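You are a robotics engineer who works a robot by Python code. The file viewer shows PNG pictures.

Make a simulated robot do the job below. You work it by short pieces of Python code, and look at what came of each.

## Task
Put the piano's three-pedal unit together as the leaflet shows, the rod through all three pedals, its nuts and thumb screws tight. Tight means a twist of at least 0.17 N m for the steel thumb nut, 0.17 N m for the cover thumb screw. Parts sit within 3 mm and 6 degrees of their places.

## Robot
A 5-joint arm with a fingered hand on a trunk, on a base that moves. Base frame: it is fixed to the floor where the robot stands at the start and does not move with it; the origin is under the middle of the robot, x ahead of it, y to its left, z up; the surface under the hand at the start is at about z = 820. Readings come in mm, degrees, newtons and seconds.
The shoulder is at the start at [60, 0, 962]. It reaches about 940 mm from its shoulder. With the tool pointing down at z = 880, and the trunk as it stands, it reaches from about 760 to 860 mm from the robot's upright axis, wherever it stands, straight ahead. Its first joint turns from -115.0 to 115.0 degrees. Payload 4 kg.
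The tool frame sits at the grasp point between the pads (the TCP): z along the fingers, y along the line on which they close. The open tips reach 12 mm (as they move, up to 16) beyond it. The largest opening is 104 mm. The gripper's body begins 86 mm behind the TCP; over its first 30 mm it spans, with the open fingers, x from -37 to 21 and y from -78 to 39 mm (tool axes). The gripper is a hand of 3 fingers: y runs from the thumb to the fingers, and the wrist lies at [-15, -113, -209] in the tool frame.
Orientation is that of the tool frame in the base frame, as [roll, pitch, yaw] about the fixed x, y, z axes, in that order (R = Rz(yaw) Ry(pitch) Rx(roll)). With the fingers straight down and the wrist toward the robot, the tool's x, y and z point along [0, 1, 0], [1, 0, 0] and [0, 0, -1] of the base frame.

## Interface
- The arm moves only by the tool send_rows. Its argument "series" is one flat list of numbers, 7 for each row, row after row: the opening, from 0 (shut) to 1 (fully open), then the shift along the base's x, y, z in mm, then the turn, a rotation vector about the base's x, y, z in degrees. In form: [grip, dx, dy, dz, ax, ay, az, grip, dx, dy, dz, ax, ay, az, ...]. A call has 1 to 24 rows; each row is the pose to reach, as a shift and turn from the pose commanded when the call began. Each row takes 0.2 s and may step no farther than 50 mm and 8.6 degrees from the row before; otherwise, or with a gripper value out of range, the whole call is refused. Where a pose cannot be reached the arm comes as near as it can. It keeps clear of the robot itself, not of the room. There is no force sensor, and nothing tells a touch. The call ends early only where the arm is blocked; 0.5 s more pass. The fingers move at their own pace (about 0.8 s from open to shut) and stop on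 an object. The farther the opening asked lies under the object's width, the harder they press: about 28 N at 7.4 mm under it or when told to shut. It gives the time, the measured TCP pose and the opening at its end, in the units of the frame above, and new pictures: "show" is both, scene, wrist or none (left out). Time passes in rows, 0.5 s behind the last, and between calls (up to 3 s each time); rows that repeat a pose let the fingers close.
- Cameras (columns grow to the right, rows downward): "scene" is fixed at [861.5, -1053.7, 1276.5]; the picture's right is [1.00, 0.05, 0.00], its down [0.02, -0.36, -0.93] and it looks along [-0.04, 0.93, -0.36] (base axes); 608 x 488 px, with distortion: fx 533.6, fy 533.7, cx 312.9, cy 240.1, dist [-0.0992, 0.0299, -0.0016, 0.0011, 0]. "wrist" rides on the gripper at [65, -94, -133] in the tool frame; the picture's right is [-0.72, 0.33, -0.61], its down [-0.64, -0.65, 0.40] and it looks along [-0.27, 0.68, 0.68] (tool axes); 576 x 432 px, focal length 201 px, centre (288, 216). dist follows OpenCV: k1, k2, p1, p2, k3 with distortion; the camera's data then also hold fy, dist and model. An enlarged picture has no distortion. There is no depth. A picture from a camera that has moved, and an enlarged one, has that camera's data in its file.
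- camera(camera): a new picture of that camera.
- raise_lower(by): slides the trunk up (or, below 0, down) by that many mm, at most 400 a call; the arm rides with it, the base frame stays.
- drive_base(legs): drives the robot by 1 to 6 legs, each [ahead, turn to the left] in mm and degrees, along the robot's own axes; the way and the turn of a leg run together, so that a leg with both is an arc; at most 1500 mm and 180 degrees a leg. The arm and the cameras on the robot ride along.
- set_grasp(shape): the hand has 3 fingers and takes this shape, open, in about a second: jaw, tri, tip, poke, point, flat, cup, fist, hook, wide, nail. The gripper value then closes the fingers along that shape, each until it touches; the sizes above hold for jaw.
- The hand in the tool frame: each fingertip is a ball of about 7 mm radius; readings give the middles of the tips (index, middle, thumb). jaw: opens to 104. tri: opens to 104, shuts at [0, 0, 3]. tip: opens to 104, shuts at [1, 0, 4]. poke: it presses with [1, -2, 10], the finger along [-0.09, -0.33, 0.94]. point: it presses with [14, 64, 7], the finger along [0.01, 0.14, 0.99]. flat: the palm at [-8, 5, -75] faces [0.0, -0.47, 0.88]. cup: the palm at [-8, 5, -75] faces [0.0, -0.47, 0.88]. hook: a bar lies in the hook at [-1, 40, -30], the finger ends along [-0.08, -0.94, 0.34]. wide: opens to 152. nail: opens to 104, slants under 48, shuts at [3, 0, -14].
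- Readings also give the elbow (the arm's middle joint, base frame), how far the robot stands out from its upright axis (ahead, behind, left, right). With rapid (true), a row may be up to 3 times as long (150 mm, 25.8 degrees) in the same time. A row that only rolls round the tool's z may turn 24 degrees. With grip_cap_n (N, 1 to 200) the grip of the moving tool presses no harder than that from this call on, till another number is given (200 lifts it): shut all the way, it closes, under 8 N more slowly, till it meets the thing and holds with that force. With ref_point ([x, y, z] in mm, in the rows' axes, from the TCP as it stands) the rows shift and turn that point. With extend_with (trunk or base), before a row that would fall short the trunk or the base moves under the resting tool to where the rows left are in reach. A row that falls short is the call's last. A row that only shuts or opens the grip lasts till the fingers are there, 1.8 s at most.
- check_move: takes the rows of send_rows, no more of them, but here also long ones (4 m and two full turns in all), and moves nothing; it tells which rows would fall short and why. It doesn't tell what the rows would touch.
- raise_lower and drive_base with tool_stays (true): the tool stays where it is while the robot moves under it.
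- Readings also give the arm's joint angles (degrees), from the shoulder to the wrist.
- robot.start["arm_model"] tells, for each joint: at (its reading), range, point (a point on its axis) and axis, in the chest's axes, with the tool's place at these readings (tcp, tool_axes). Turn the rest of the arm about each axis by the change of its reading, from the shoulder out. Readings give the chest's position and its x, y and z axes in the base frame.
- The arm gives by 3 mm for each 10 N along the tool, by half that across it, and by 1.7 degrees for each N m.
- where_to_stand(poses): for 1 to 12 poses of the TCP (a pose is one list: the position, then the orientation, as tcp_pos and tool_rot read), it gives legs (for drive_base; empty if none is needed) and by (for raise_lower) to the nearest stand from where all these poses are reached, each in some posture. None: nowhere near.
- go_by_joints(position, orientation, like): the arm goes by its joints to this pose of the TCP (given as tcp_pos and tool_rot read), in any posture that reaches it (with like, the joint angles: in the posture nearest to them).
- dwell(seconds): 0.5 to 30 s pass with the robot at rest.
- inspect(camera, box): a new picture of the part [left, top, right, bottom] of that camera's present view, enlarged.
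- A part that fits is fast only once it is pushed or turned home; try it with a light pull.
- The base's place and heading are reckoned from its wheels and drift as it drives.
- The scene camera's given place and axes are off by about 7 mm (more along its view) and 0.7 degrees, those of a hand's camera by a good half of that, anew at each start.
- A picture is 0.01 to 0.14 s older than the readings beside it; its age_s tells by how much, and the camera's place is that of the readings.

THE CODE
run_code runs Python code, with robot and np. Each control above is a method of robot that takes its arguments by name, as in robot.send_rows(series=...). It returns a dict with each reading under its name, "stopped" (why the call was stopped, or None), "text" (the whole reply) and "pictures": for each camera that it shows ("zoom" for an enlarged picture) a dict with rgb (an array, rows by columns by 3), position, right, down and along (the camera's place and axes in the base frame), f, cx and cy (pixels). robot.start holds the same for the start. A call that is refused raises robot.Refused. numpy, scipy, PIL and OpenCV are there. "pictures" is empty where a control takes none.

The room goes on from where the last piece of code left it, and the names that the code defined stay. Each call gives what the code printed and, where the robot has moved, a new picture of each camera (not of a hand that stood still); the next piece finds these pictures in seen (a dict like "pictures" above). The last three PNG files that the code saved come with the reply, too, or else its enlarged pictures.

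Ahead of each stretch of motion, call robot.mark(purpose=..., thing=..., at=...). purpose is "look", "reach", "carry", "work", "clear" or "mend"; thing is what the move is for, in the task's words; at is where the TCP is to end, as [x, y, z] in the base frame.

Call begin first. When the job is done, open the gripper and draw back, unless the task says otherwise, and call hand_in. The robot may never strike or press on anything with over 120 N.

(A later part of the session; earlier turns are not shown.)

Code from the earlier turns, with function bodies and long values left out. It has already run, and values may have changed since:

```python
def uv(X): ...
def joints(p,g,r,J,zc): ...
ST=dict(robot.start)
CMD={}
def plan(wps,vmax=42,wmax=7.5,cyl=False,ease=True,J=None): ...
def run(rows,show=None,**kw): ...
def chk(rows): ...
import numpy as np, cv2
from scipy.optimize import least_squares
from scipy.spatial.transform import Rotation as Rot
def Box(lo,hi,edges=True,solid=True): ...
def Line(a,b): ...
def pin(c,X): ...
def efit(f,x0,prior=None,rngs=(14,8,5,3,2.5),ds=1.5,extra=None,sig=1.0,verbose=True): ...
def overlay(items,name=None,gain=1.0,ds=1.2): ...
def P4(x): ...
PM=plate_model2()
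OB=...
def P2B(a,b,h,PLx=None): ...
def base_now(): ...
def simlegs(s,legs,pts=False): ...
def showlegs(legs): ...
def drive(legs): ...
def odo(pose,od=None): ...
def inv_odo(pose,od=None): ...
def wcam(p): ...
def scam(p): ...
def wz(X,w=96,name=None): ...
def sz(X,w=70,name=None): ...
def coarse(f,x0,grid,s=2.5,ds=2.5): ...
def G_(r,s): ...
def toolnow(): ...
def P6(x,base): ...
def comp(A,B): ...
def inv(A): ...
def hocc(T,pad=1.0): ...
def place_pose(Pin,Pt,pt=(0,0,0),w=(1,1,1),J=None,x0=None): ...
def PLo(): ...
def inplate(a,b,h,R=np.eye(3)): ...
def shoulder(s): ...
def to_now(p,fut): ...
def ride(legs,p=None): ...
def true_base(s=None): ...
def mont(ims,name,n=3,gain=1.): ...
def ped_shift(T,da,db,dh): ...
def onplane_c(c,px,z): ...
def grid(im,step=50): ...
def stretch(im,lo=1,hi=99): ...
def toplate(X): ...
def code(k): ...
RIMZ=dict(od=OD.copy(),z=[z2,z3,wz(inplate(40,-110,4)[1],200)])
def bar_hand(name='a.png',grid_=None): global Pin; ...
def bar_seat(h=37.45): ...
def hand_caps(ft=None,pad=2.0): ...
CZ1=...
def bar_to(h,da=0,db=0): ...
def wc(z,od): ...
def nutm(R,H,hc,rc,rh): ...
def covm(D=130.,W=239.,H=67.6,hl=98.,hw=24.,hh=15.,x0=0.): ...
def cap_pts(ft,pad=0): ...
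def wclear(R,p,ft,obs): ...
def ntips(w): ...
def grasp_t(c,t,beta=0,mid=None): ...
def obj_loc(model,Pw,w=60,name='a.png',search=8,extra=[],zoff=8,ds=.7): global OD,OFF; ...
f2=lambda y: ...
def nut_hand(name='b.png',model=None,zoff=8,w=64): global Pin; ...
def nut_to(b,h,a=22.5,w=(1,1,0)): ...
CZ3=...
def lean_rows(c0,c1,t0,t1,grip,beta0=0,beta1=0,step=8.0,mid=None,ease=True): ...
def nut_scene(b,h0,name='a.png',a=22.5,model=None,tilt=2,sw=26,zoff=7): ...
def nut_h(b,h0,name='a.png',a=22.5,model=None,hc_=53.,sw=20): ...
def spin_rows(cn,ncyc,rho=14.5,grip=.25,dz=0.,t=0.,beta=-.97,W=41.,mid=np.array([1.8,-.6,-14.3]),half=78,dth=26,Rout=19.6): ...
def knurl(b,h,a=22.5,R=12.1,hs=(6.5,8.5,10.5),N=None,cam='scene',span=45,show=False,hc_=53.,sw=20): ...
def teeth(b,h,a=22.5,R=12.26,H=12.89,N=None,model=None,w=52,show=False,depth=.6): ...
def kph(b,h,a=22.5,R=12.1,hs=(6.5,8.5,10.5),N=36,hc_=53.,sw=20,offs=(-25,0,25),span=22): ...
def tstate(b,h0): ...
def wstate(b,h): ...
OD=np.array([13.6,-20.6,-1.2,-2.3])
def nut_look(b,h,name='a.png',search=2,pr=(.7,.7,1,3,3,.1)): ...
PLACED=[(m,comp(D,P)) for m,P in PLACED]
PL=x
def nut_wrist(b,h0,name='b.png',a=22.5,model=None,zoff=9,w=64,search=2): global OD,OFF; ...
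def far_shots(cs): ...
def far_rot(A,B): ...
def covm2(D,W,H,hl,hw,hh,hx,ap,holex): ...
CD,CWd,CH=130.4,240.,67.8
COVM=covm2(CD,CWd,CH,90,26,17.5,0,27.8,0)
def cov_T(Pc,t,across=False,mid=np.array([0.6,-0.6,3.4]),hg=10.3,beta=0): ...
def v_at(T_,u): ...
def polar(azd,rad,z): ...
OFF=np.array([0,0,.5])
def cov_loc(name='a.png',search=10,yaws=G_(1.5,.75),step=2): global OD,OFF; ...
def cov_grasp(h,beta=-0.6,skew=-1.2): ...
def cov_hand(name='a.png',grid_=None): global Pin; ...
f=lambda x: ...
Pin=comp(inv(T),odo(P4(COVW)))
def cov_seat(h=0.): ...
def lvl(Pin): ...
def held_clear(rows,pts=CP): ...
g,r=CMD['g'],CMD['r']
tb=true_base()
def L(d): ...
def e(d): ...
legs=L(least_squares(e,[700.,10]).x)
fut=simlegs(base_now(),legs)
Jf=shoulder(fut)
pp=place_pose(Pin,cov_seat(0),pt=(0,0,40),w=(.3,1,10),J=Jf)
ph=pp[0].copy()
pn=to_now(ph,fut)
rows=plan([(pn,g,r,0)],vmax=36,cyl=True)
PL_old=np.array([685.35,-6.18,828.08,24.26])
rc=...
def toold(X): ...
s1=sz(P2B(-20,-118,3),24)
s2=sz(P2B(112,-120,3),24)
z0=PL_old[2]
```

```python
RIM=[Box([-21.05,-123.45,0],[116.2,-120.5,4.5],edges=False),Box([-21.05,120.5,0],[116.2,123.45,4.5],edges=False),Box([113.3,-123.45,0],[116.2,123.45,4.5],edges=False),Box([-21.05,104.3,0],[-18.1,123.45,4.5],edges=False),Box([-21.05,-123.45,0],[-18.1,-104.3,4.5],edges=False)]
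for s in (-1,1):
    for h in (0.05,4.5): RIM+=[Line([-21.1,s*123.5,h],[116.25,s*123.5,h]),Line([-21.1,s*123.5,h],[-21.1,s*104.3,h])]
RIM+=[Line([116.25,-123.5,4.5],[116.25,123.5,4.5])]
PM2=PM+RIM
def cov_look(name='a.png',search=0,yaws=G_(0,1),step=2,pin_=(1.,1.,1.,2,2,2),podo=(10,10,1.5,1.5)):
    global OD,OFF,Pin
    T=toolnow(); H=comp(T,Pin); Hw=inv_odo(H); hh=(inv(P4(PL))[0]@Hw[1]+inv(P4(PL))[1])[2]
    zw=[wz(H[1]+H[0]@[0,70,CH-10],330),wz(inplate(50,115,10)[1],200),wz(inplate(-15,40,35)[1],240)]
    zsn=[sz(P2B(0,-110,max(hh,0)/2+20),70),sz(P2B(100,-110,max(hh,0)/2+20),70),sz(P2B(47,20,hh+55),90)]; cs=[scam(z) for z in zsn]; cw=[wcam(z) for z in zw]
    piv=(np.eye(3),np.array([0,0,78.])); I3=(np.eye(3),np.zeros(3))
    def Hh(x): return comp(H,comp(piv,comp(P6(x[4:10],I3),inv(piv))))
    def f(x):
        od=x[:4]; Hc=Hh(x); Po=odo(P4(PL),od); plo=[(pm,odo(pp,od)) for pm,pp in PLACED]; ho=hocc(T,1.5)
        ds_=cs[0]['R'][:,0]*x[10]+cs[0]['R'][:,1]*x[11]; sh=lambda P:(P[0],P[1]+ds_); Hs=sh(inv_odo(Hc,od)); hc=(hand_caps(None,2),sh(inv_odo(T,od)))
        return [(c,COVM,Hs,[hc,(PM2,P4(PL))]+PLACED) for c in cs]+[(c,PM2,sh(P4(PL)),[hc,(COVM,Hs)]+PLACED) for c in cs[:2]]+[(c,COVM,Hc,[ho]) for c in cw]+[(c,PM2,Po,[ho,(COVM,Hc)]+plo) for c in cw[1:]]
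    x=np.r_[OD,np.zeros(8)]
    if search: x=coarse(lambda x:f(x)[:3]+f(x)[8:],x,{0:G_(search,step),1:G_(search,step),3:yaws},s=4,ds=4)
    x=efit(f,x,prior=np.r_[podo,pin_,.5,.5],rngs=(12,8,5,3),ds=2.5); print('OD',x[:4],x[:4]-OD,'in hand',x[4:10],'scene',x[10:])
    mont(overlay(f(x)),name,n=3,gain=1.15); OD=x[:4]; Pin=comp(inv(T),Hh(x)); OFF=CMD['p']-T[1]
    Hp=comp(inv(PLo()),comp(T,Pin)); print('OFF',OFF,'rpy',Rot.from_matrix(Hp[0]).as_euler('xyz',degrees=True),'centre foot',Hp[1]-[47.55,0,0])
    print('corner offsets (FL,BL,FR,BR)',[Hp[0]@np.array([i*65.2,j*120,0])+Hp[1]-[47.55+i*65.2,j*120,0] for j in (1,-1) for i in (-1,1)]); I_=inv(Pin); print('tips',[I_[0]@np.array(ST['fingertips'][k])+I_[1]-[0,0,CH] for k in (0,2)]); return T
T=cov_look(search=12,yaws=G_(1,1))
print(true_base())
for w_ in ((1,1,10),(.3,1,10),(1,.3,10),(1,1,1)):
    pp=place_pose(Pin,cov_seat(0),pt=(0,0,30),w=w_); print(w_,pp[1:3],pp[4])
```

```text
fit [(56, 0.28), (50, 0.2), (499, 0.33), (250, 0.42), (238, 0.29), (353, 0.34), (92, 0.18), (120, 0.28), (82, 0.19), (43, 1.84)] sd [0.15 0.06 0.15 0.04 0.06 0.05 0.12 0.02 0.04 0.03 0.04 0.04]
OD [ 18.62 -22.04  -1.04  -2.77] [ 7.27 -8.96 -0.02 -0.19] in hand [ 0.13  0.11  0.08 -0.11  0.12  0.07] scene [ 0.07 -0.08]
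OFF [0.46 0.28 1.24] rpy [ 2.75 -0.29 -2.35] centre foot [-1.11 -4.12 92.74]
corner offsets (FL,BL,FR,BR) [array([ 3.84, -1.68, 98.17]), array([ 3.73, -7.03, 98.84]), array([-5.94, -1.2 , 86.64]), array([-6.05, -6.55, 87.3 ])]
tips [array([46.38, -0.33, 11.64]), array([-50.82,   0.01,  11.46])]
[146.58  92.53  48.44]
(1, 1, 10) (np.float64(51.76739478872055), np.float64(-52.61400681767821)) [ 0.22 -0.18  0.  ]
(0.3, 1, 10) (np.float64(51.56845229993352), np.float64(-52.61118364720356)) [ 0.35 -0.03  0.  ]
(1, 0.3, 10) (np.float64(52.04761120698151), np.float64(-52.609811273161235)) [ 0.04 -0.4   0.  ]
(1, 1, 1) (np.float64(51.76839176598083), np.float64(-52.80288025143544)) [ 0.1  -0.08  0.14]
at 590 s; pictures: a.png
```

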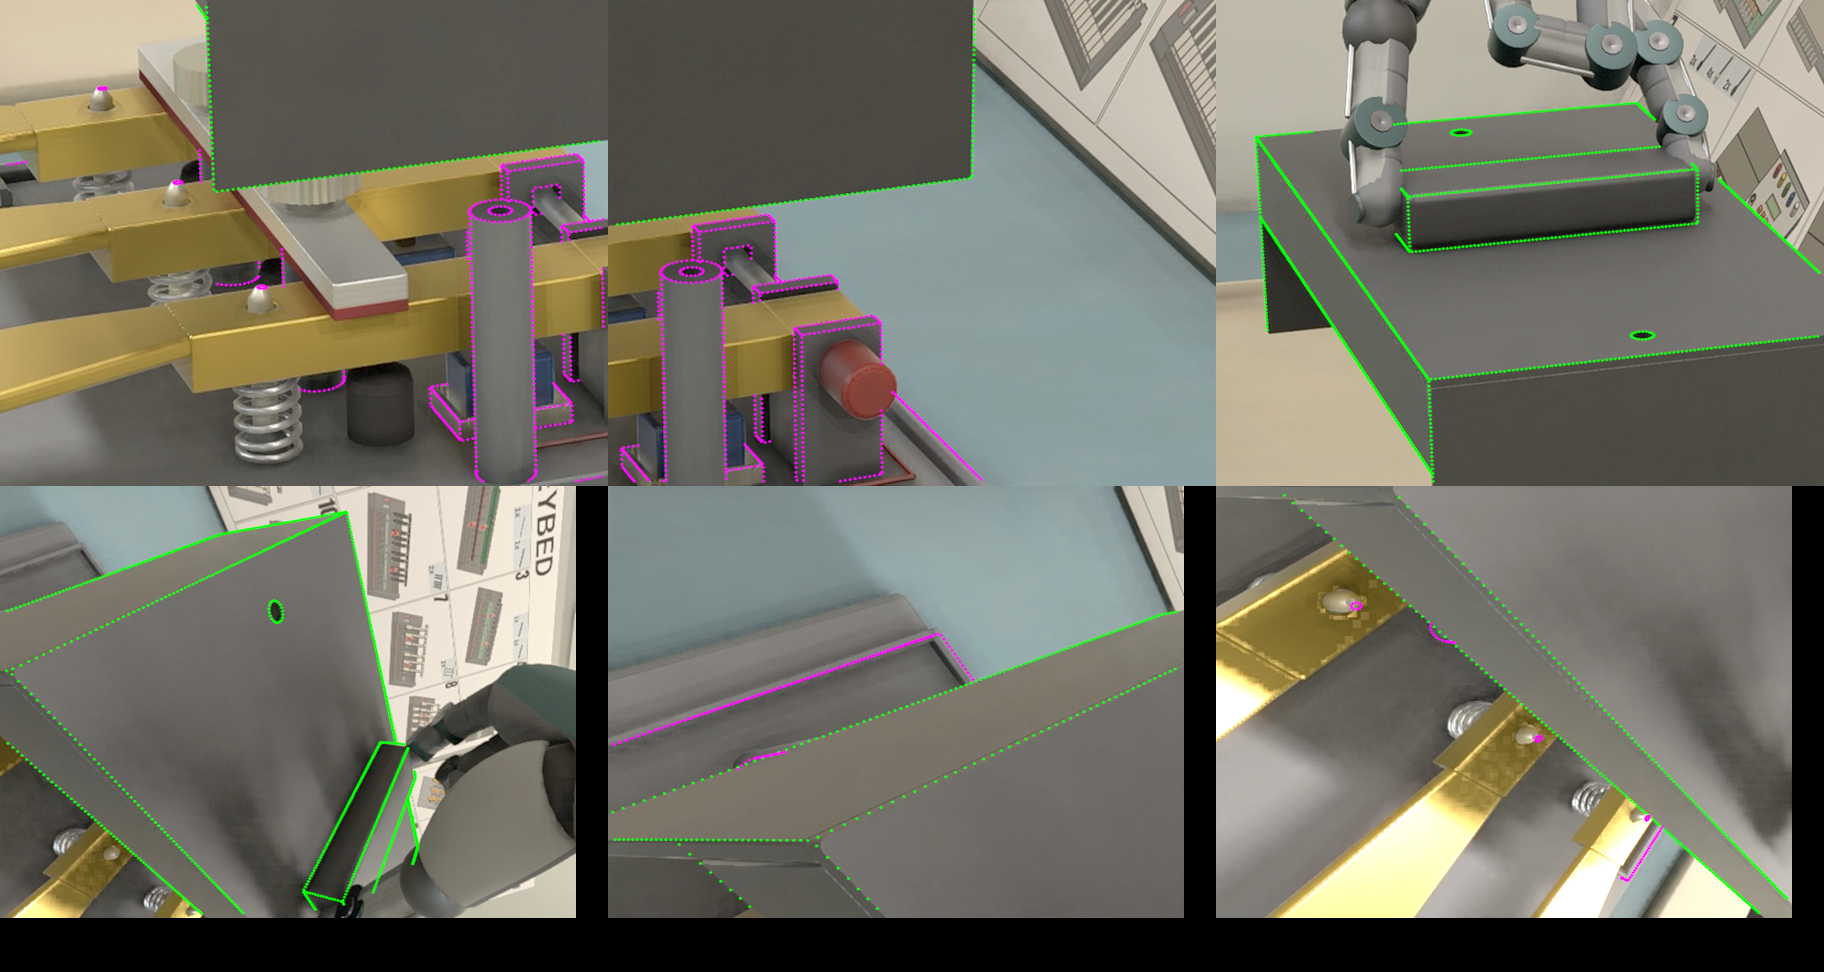

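```python
def cov_to(h,da=0,db=0,w=(1,1,5)):
    pp=place_pose(Pin,inplate(47.55+da,db,h),pt=(0,0,20),w=w); return pp[0]+OFF,pp[1],pp[2]
rows=plan([cov_to(86)+(0,),cov_to(71)+(0,)],vmax=6,wmax=1.2); print(len(rows),held_clear(rows)); run(rows); print(ST['fingertips'])
T=cov_look(search=3,step=1)
```

```text
7 [(23, 749), (23, 751), (22, 753), (18, 754), (12, 754), (8, 754), (5, 754)]
t 592.2 tcp [757.5  -9.6 982.6] err [ 1.53 -0.29 -0.38] rot err [ 0.05 -0.05 -0.02] w 88.3 q [84.9, 14.0, 0.0, 91.1, 0.0, 23.1, -52.6] chest [136.1, 148.1, 891.6]
[[1.2, 45.8, 4.8], [-8.9, -3.0, -58.2], [1.4, -51.4, 4.2]]
fit [(59, 0.49), (50, 0.4), (508, 0.51), (230, 0.61), (214, 0.47), (365, 0.24), (89, 0.37), (130, 0.29), (81, 0.54), (36, 1.04)] sd [0.15 0.06 0.14 0.04 0.06 0.05 0.12 0.03 0.04 0.03 0.04 0.04]
OD [ 18.63 -21.71  -0.22  -2.83] [ 0.01  0.32  0.82 -0.07] in hand [-0.03 -0.04 -0.22  1.05  0.01 -0.05] scene [ 0.06 -0.09]
OFF [-0.55  0.14  0.53] rpy [ 1.26 -0.18  0.  ] centre foot [ 0.74  0.97 70.69]
corner offsets (FL,BL,FR,BR) [array([ 0.72,  0.94, 73.12]), array([ 0.72,  0.95, 73.54]), array([ 0.76,  1.  , 67.84]), array([ 0.75,  1.  , 68.26])]
tips [array([46.41, -0.21, 11.87]), array([-50.79,   0.04,  11.67])]
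at 592 s; pictures: scene, wrist, a.png
```

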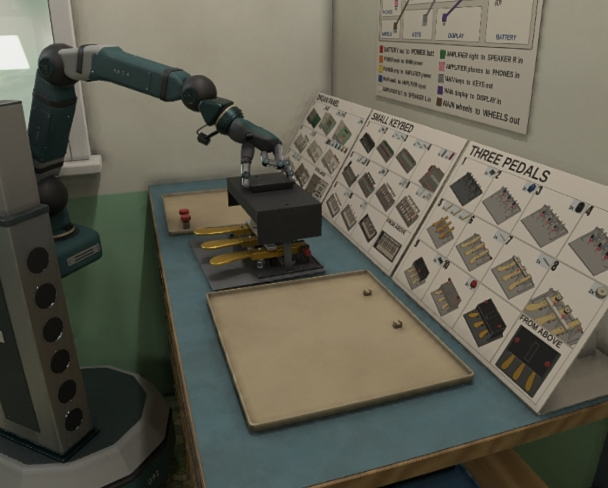

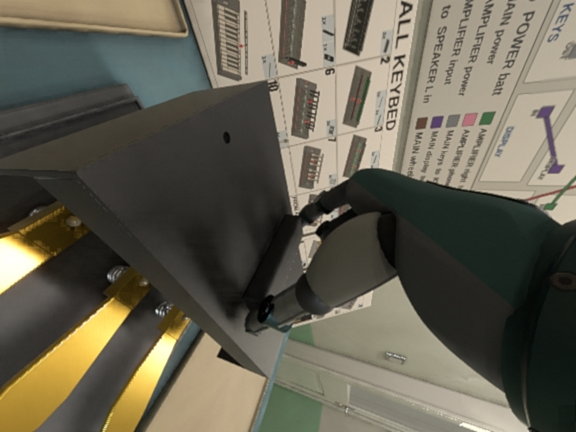

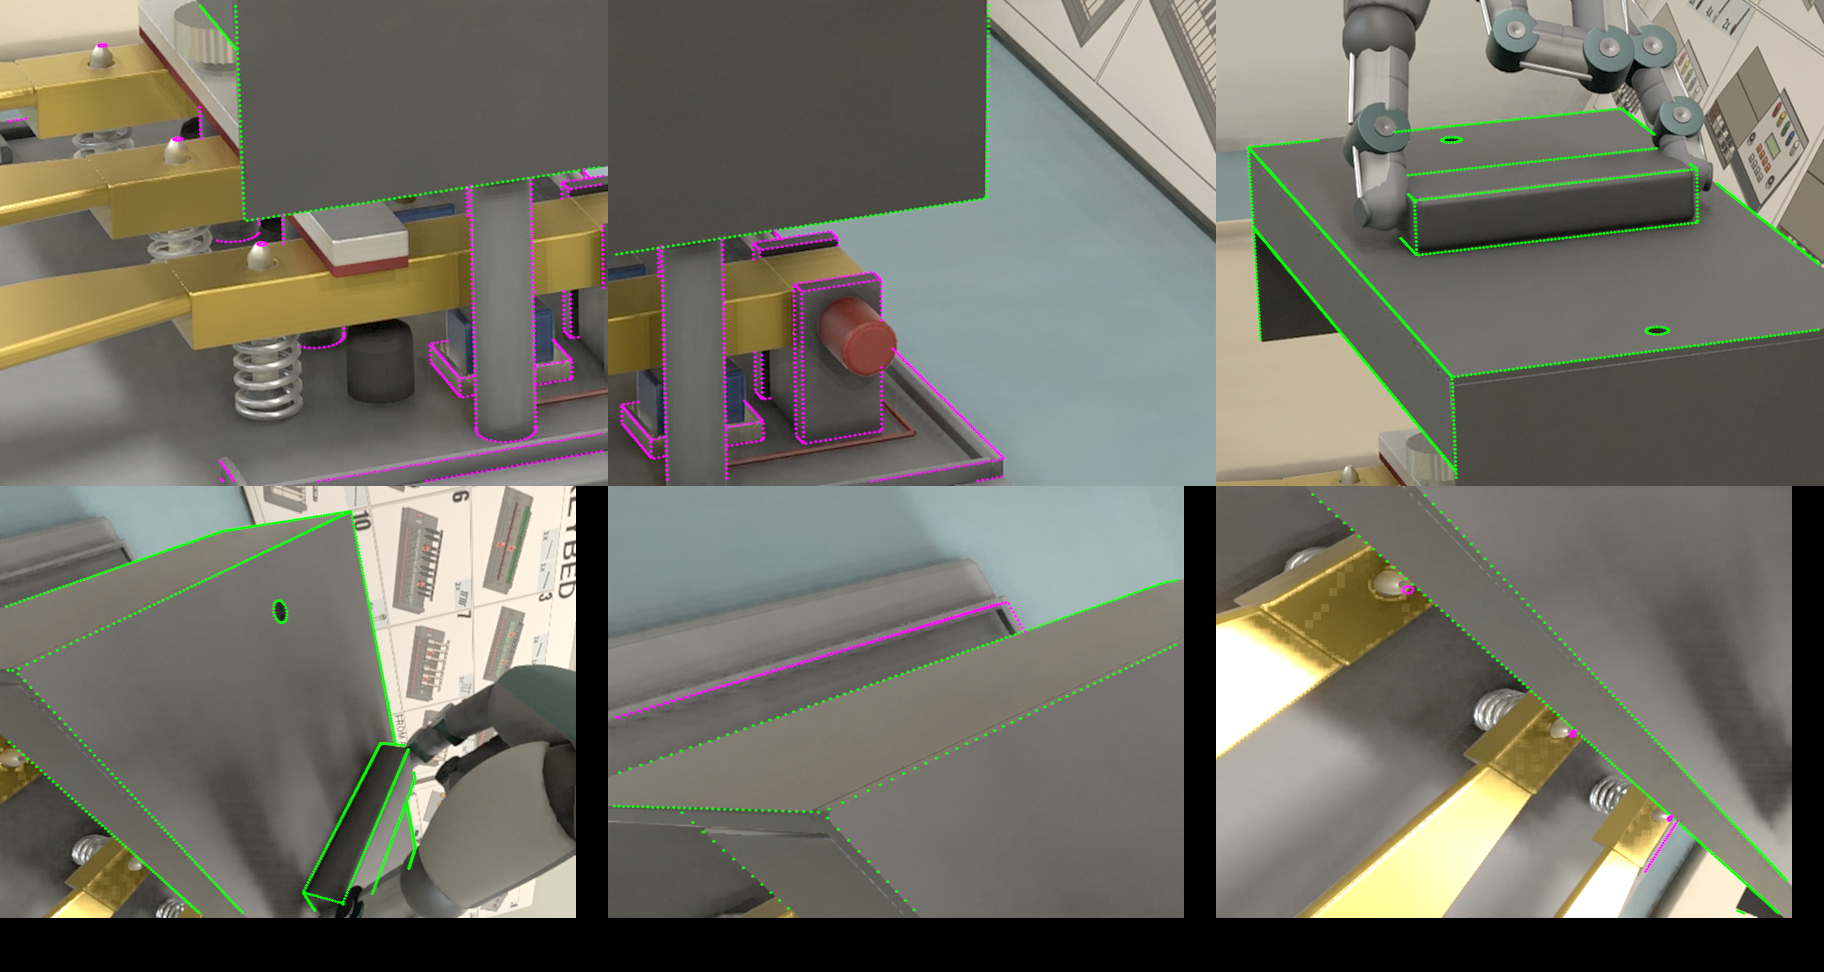

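```python
pts=[(116.3,123.5,4.5),(0,72,41.7),(0,0,41.7)]
zz=[wz(inplate(*q)[1],36) for q in pts]; ims=[]
for z,q in zip(zz,pts):
    im=grid(stretch(z['rgb'])); u_,v_=pin(wcam(z),np.array([inplate(*q)[1]]))[0]; cv2.circle(im,(int(u_),int(v_)),4,(255,0,255),1); ims.append(im); print(q,u_,v_)
mont(ims,'b.png')
```

```text
(116.3, 123.5, 4.5) 280.74129255586513 208.9582618679342
(0, 72, 41.7) 284.5738770808989 209.25128825992985
(0, 0, 41.7) 296.06714445671287 208.2350437328323
at 592 s; pictures: b.png
```

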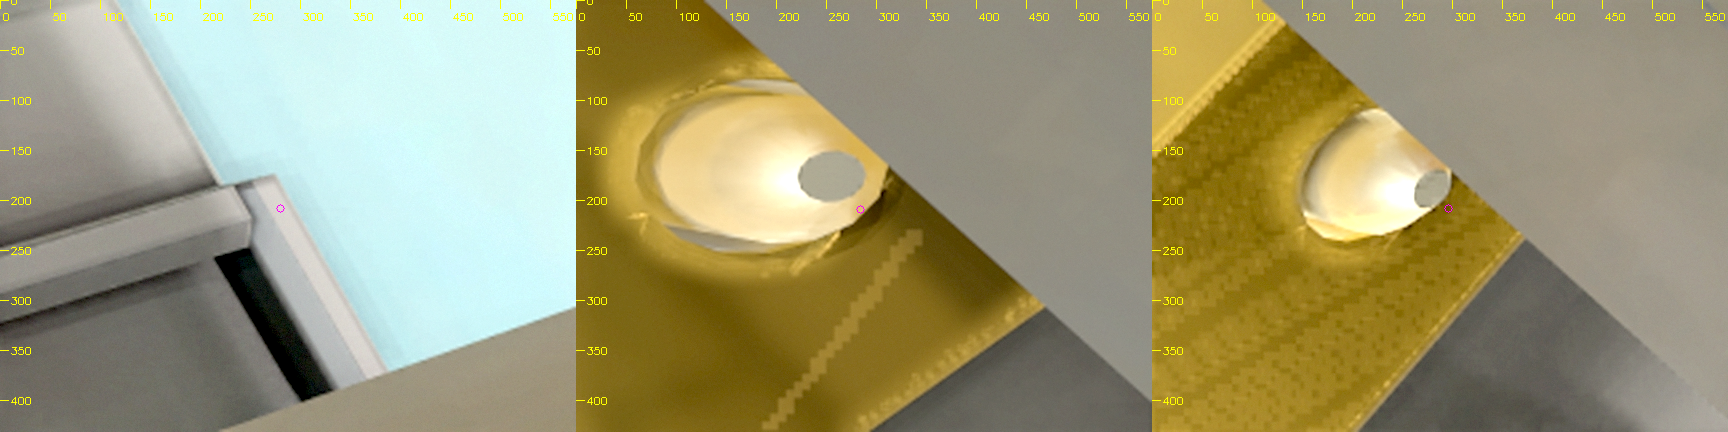

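```python
pk=[(274,174),(255,176),(280,188)]
def e(x): return np.concatenate([pin(wcam(z),np.array([comp(odo(P4(PL),x),(np.eye(3),np.array(q,float)))[1]]))[0]-p_ for z,q,p_ in zip(zz,pts,pk)]+[(x-OD)*[.3,.3,3,10]])
s=least_squares(e,OD); print(s.x,s.x-OD,inv(PLo())[0]@(s.x-OD)[:3],e(s.x)[:6])
RIM=RIM[:5]
for sg in (-1,1):
    RIM+=[Line([-21.1,sg*123.5,h],[116.25,sg*123.5,h]) for h in (.05,4.5)]+[Line([-21.1,sg*123.5,h],[-21.1,sg*104.3,h]) for h in (.05,4.5)]
RIM+=[Line([-15,120.4,2.9],[112,120.4,2.9]),Line([116.25,-123.5,4.5],[116.25,123.5,4.5]),Line([113.2,-120,0.05],[113.2,120,0.05]),Line([113.2,-120,2.9],[113.2,120,2.9])]
PM2=PM+RIM; OD=s.x
T=cov_look()
```

```text
[ 17.7  -20.05   0.24  -2.94] [-0.93  1.66  0.46 -0.11] [-0.27  1.89  0.46] [-2.63  1.16  1.05 -2.78  0.79  2.68]
fit [(56, 0.42), (49, 0.24), (509, 0.37), (246, 0.61), (256, 0.5), (365, 0.28), (90, 0.3), (124, 0.26), (116, 0.79), (43, 0.8)] sd [0.15 0.06 0.13 0.04 0.06 0.04 0.11 0.03 0.04 0.03 0.04 0.04]
OD [ 18.55 -20.15  -0.75  -2.81] [ 0.85 -0.1  -0.99  0.13] in hand [ 0.02  0.03 -0.   -0.03 -0.01 -0.  ] scene [ 0.06 -0.1 ]
OFF [-0.55  0.14  0.53] rpy [ 1.23 -0.19 -0.02] centre foot [ 0.34 -0.54 71.22]
corner offsets (FL,BL,FR,BR) [array([ 0.37, -0.54, 73.58]), array([ 0.37, -0.58, 74.02]), array([ 0.31, -0.49, 68.41]), array([ 0.31, -0.53, 68.86])]
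tips [array([46.39, -0.25, 11.86]), array([-50.81,   0.01,  11.68])]
at 592 s; pictures: a.png
```

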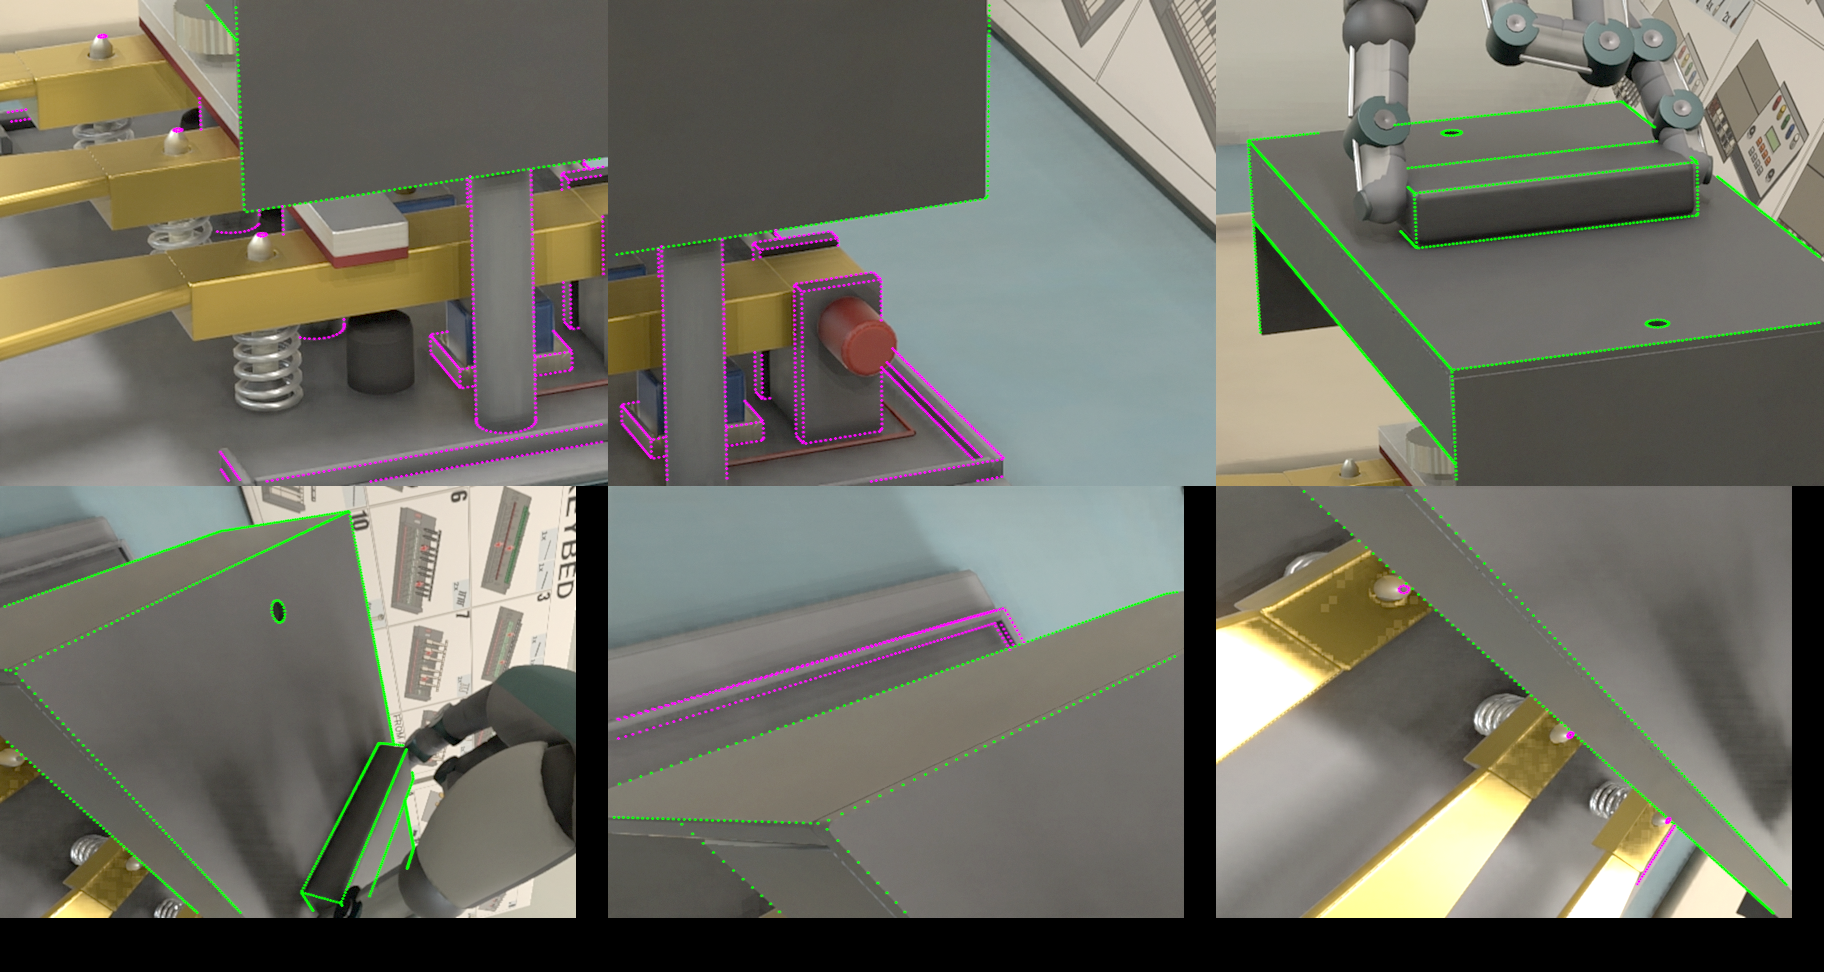

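```python
def cov_to(h,da=0,db=0,w=(1,1,5)):
    pp=place_pose(Pin,inplate(47.55+da,db,h),pt=(0,0,0),w=w); return pp[0]+OFF,pp[1],pp[2]
print(place_pose(Pin,inplate(47.55,0,10),w=(1,1,5))[4])
rows=plan([cov_to(50)+(0,),cov_to(10)+(0,)],vmax=9,wmax=1.2); print(len(rows)); run(rows); print(ST['fingertips'])
T=cov_look(search=2,step=1)
```

```text
[ 0.88 -0.7   0.05]
9
t 594.5 tcp [754.8  -9.2 920. ] err [ 0.22 -0.48 -1.76] rot err [-0.03  0.31 -0.09] w 88.3 q [84.9, 16.0, 0.0, 98.8, 0.0, 13.1, -52.5] chest [136.1, 148.1, 891.6]
[[1.2, 45.8, 4.8], [-8.9, -3.0, -58.2], [1.4, -51.4, 4.2]]
fit [(151, 0.4), (125, 0.62), (513, 0.46), (90, 0.4), (98, 0.33), (346, 0.25), (109, 0.27), (224, 0.16), (126, 0.48), (1, 1.04)] sd [0.17 0.07 0.14 0.03 0.05 0.05 0.11 0.02 0.04 0.02 0.13 0.04]
OD [ 19.18 -21.6   -1.24  -2.79] [ 0.63 -1.46 -0.49  0.02] in hand [-0.05  0.04 -0.01  0.08 -0.1  -0.02] scene [ 0.03 -0.01]
OFF [-0.27  0.93  1.06] rpy [ 1.18 -0.5  -0.08] centre foot [-0.89  1.41  9.95]
corner offsets (FL,BL,FR,BR) [array([-0.75,  1.47, 11.85]), array([-0.75,  1.29, 12.99]), array([-1.03,  1.52,  6.92]), array([-1.04,  1.34,  8.06])]
tips [array([46.44, -0.26, 11.78]), array([-50.76,  -0.05,  11.78])]
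at 595 s; pictures: scene, wrist, a.png
```

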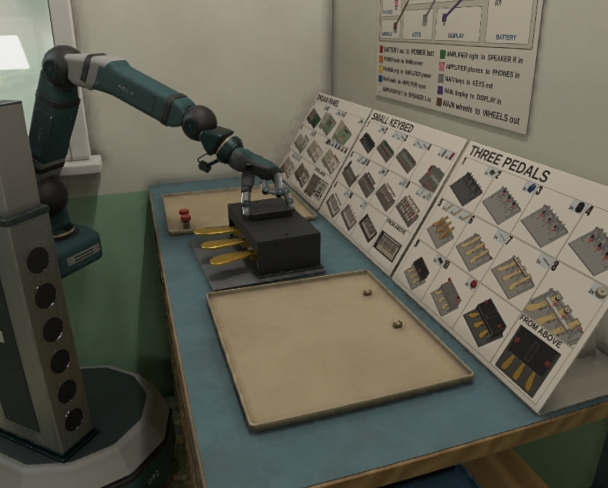

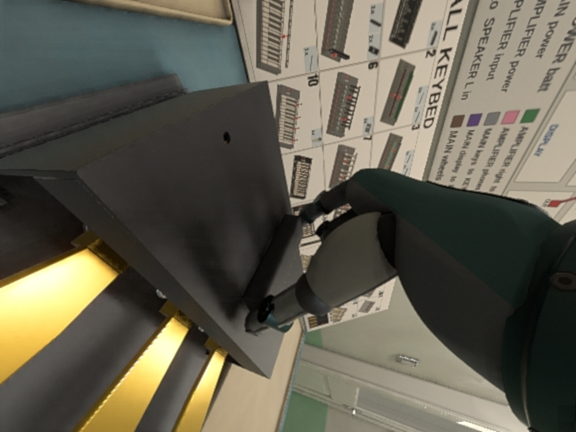

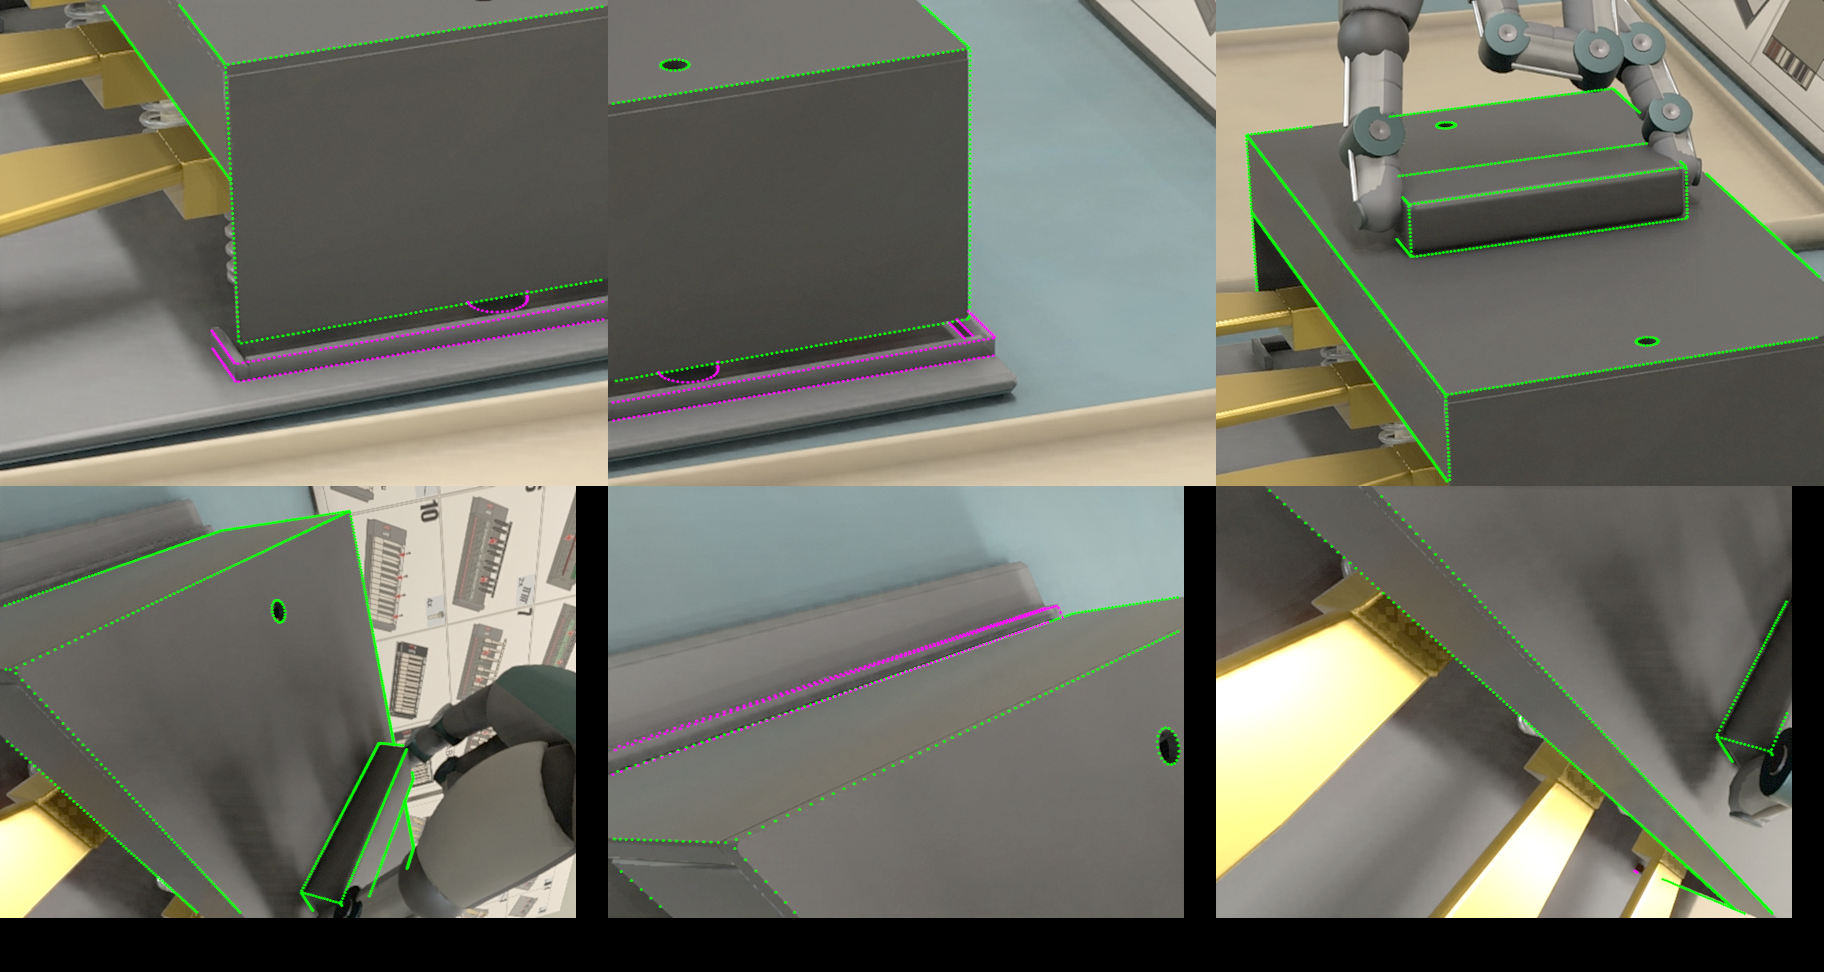

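```python
T=cov_look('a.png')
```

```text
fit [(152, 0.39), (125, 0.63), (518, 0.46), (90, 0.39), (98, 0.34), (347, 0.23), (117, 0.28), (223, 0.15), (129, 0.45), (1, 1.07)] sd [0.17 0.07 0.13 0.03 0.05 0.05 0.1  0.02 0.04 0.02 0.13 0.04]
OD [ 19.17 -21.6   -1.25  -2.79] [-0.01  0.01 -0.01 -0.  ] in hand [-0.   -0.   -0.01 -0.   -0.   -0.  ] scene [ 0.03 -0.01]
OFF [-0.27  0.93  1.06] rpy [ 1.18 -0.5  -0.08] centre foot [-0.9   1.39  9.96]
corner offsets (FL,BL,FR,BR) [array([-0.75,  1.46, 11.85]), array([-0.76,  1.28, 12.99]), array([-1.04,  1.51,  6.92]), array([-1.04,  1.33,  8.07])]
tips [array([46.44, -0.26, 11.8 ]), array([-50.76,  -0.05,  11.79])]
at 595 s; pictures: a.png
```

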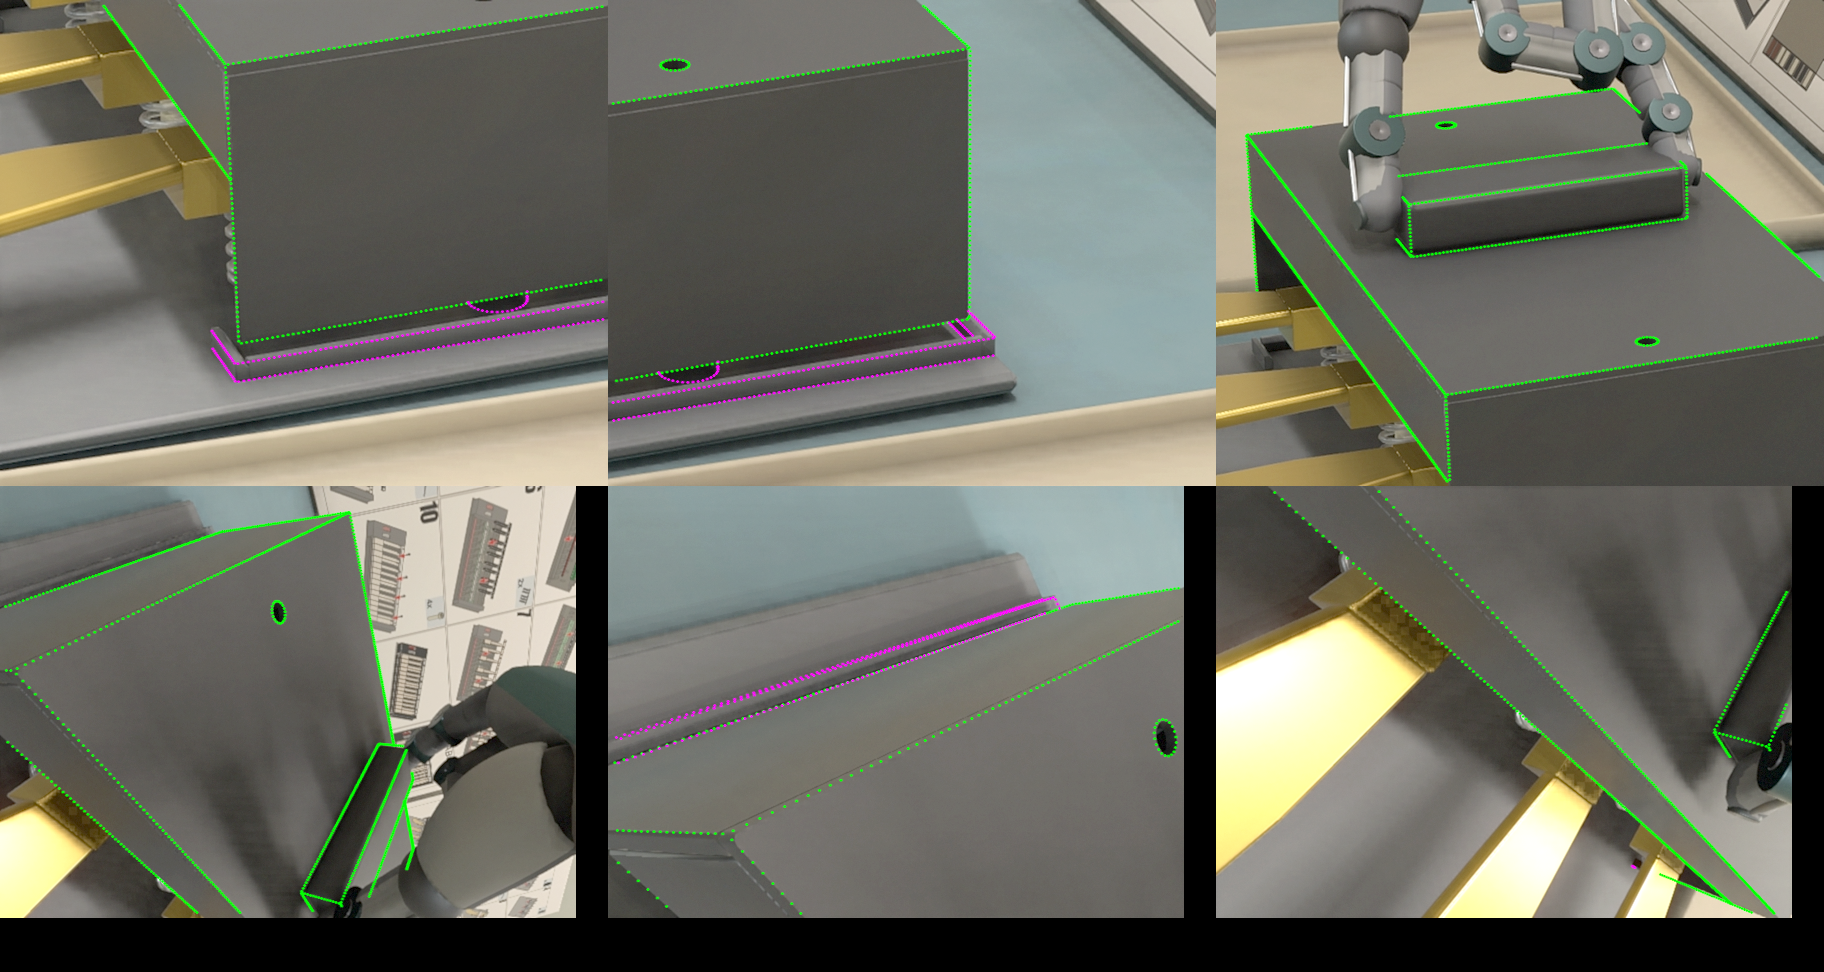

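```python
robot.mark(purpose='carry',thing='cover',at=[float(x) for x in ped_shift(None,.9,-1.0,-10.5)])
g_,r_=CMD['g'],CMD['r']
rows=plan([(ped_shift(None,.9,-1.0,-1.5),g_,r_,0),(ped_shift(None,.9,-1.0,-7),g_,r_,0)],vmax=1.6)
print(len(rows)); run(rows); T=cov_look('a.png')
```

```text
7
t 596.0 tcp [757.3  -9.  913.5] err [ 1.52  0.32 -1.26] rot err [-0.03  0.31 -0.17] w 88.3 q [84.9, 16.5, 0.0, 99.2, 0.0, 12.2, -52.5] chest [136.2, 148.0, 891.6]
fit [(148, 0.33), (94, 0.57), (513, 0.46), (79, 0.23), (80, 0.24), (345, 0.24), (103, 0.29), (245, 0.2), (125, 0.59), (2, 1.41)] sd [0.2  0.08 0.13 0.03 0.05 0.05 0.1  0.02 0.04 0.02 0.17 0.05]
OD [ 19.6  -21.41  -2.15  -2.88] [ 0.43  0.19 -0.89 -0.09] in hand [ 0.01 -0.02 -0.    0.08  0.02  0.01] scene [-0.03  0.08]
OFF [-0.55  0.54  0.67] rpy [ 1.22 -0.54 -0.11] centre foot [-0.24  0.74  4.23]
corner offsets (FL,BL,FR,BR) [array([-0.03,  0.84,  6.18]), array([-0.04,  0.59,  7.41]), array([-0.44,  0.89,  1.06]), array([-0.44,  0.65,  2.29])]
tips [array([46.44, -0.24, 11.82]), array([-50.77,  -0.01,  11.78])]
at 596 s; pictures: scene, wrist, a.png
```

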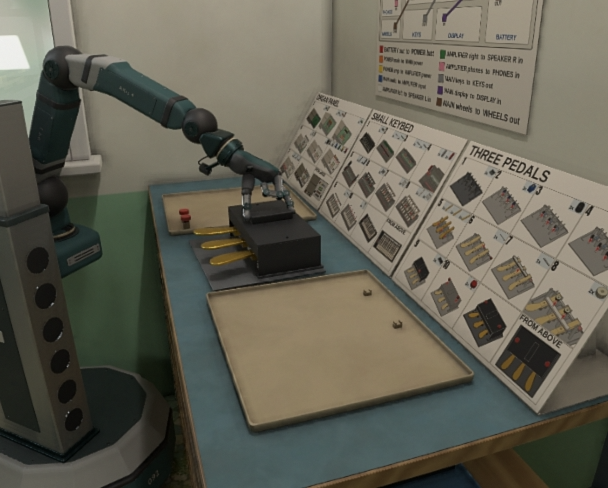

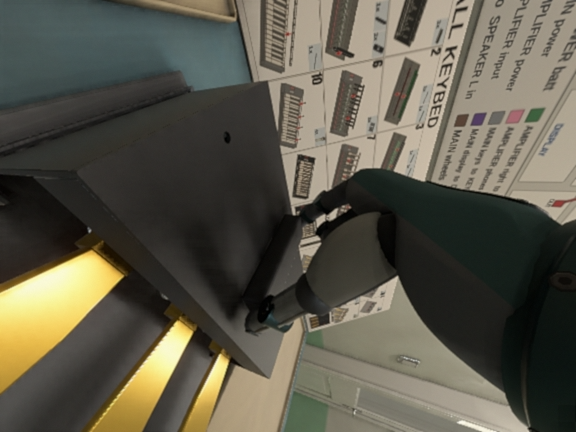

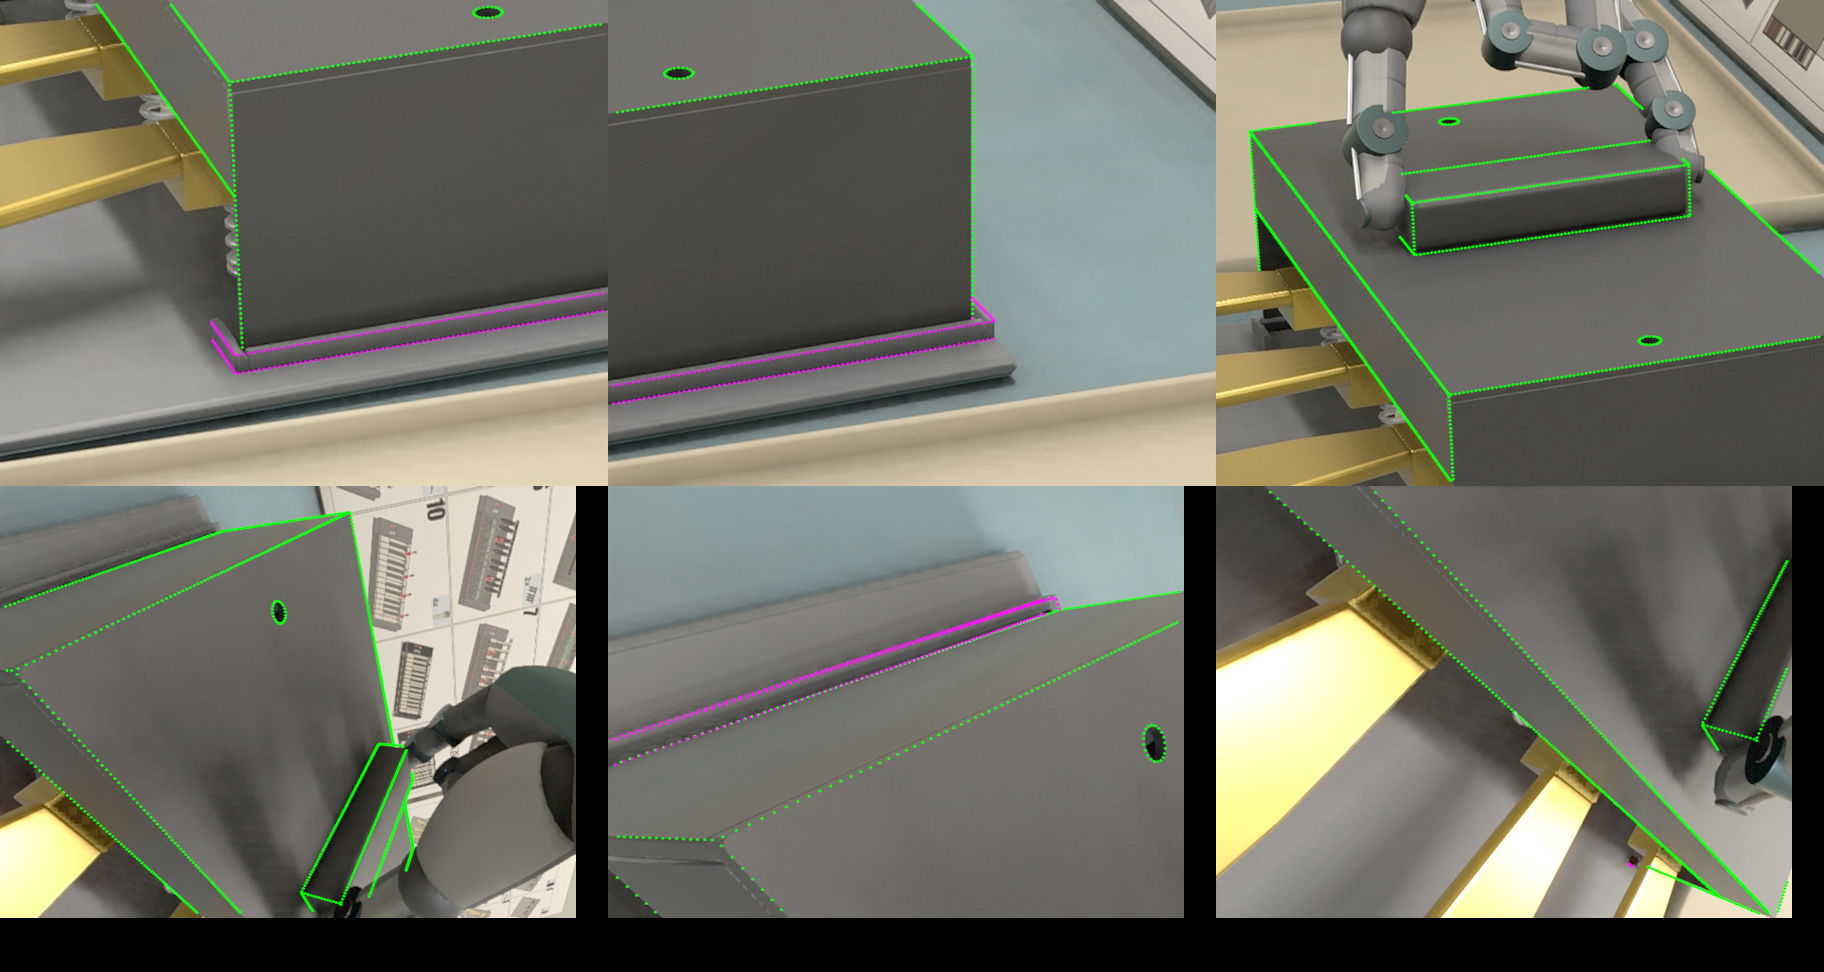

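```python
rows=plan([(ped_shift(None,.1,-0.3,-1.5),g_,r_,0),(ped_shift(None,.1,0.3,-6.5),g_,r_,0)],vmax=1.6)
print(len(rows)); run(rows); T=cov_look('a.png',podo=(2,2,1.5,.5))
```

```text
6
t 597.4 tcp [755.6  -9.  910.5] err [-0.16  0.01  2.24] rot err [-0.03  0.31  0.1 ] w 88.3 q [84.9, 16.8, 0.0, 99.6, 0.0, 11.6, -52.6] chest [135.9, 148.5, 891.6]
fit [(114, 0.23), (60, 0.84), (478, 0.23), (81, 0.31), (79, 0.24), (336, 0.79), (77, 0.58), (246, 0.24), (82, 0.99), (2, 3.06)] sd [0.21 0.09 0.13 0.04 0.05 0.06 0.1  0.03 0.05 0.03 0.17 0.05]
OD [ 18.31 -21.42  -0.52  -2.98] [-1.29 -0.01  1.62 -0.1 ] in hand [ 0.15  0.19  0.32 -0.55  0.11  0.1 ] scene [0.09 0.09]
OFF [-0.19 -0.1  -2.3 ] rpy [ 0.6  -0.38  0.32] centre foot [ 0.61  0.73 -0.6 ]
corner offsets (FL,BL,FR,BR) [array([-0.08,  0.35,  0.22]), array([-0.08,  1.09,  1.08]), array([ 1.29,  0.37, -2.29]), array([ 1.29,  1.1 , -1.43])]
tips [array([46.29, -0.52, 11.58]), array([-50.91,  -0.12,  11.35])]
at 597 s; pictures: scene, wrist, a.png
```

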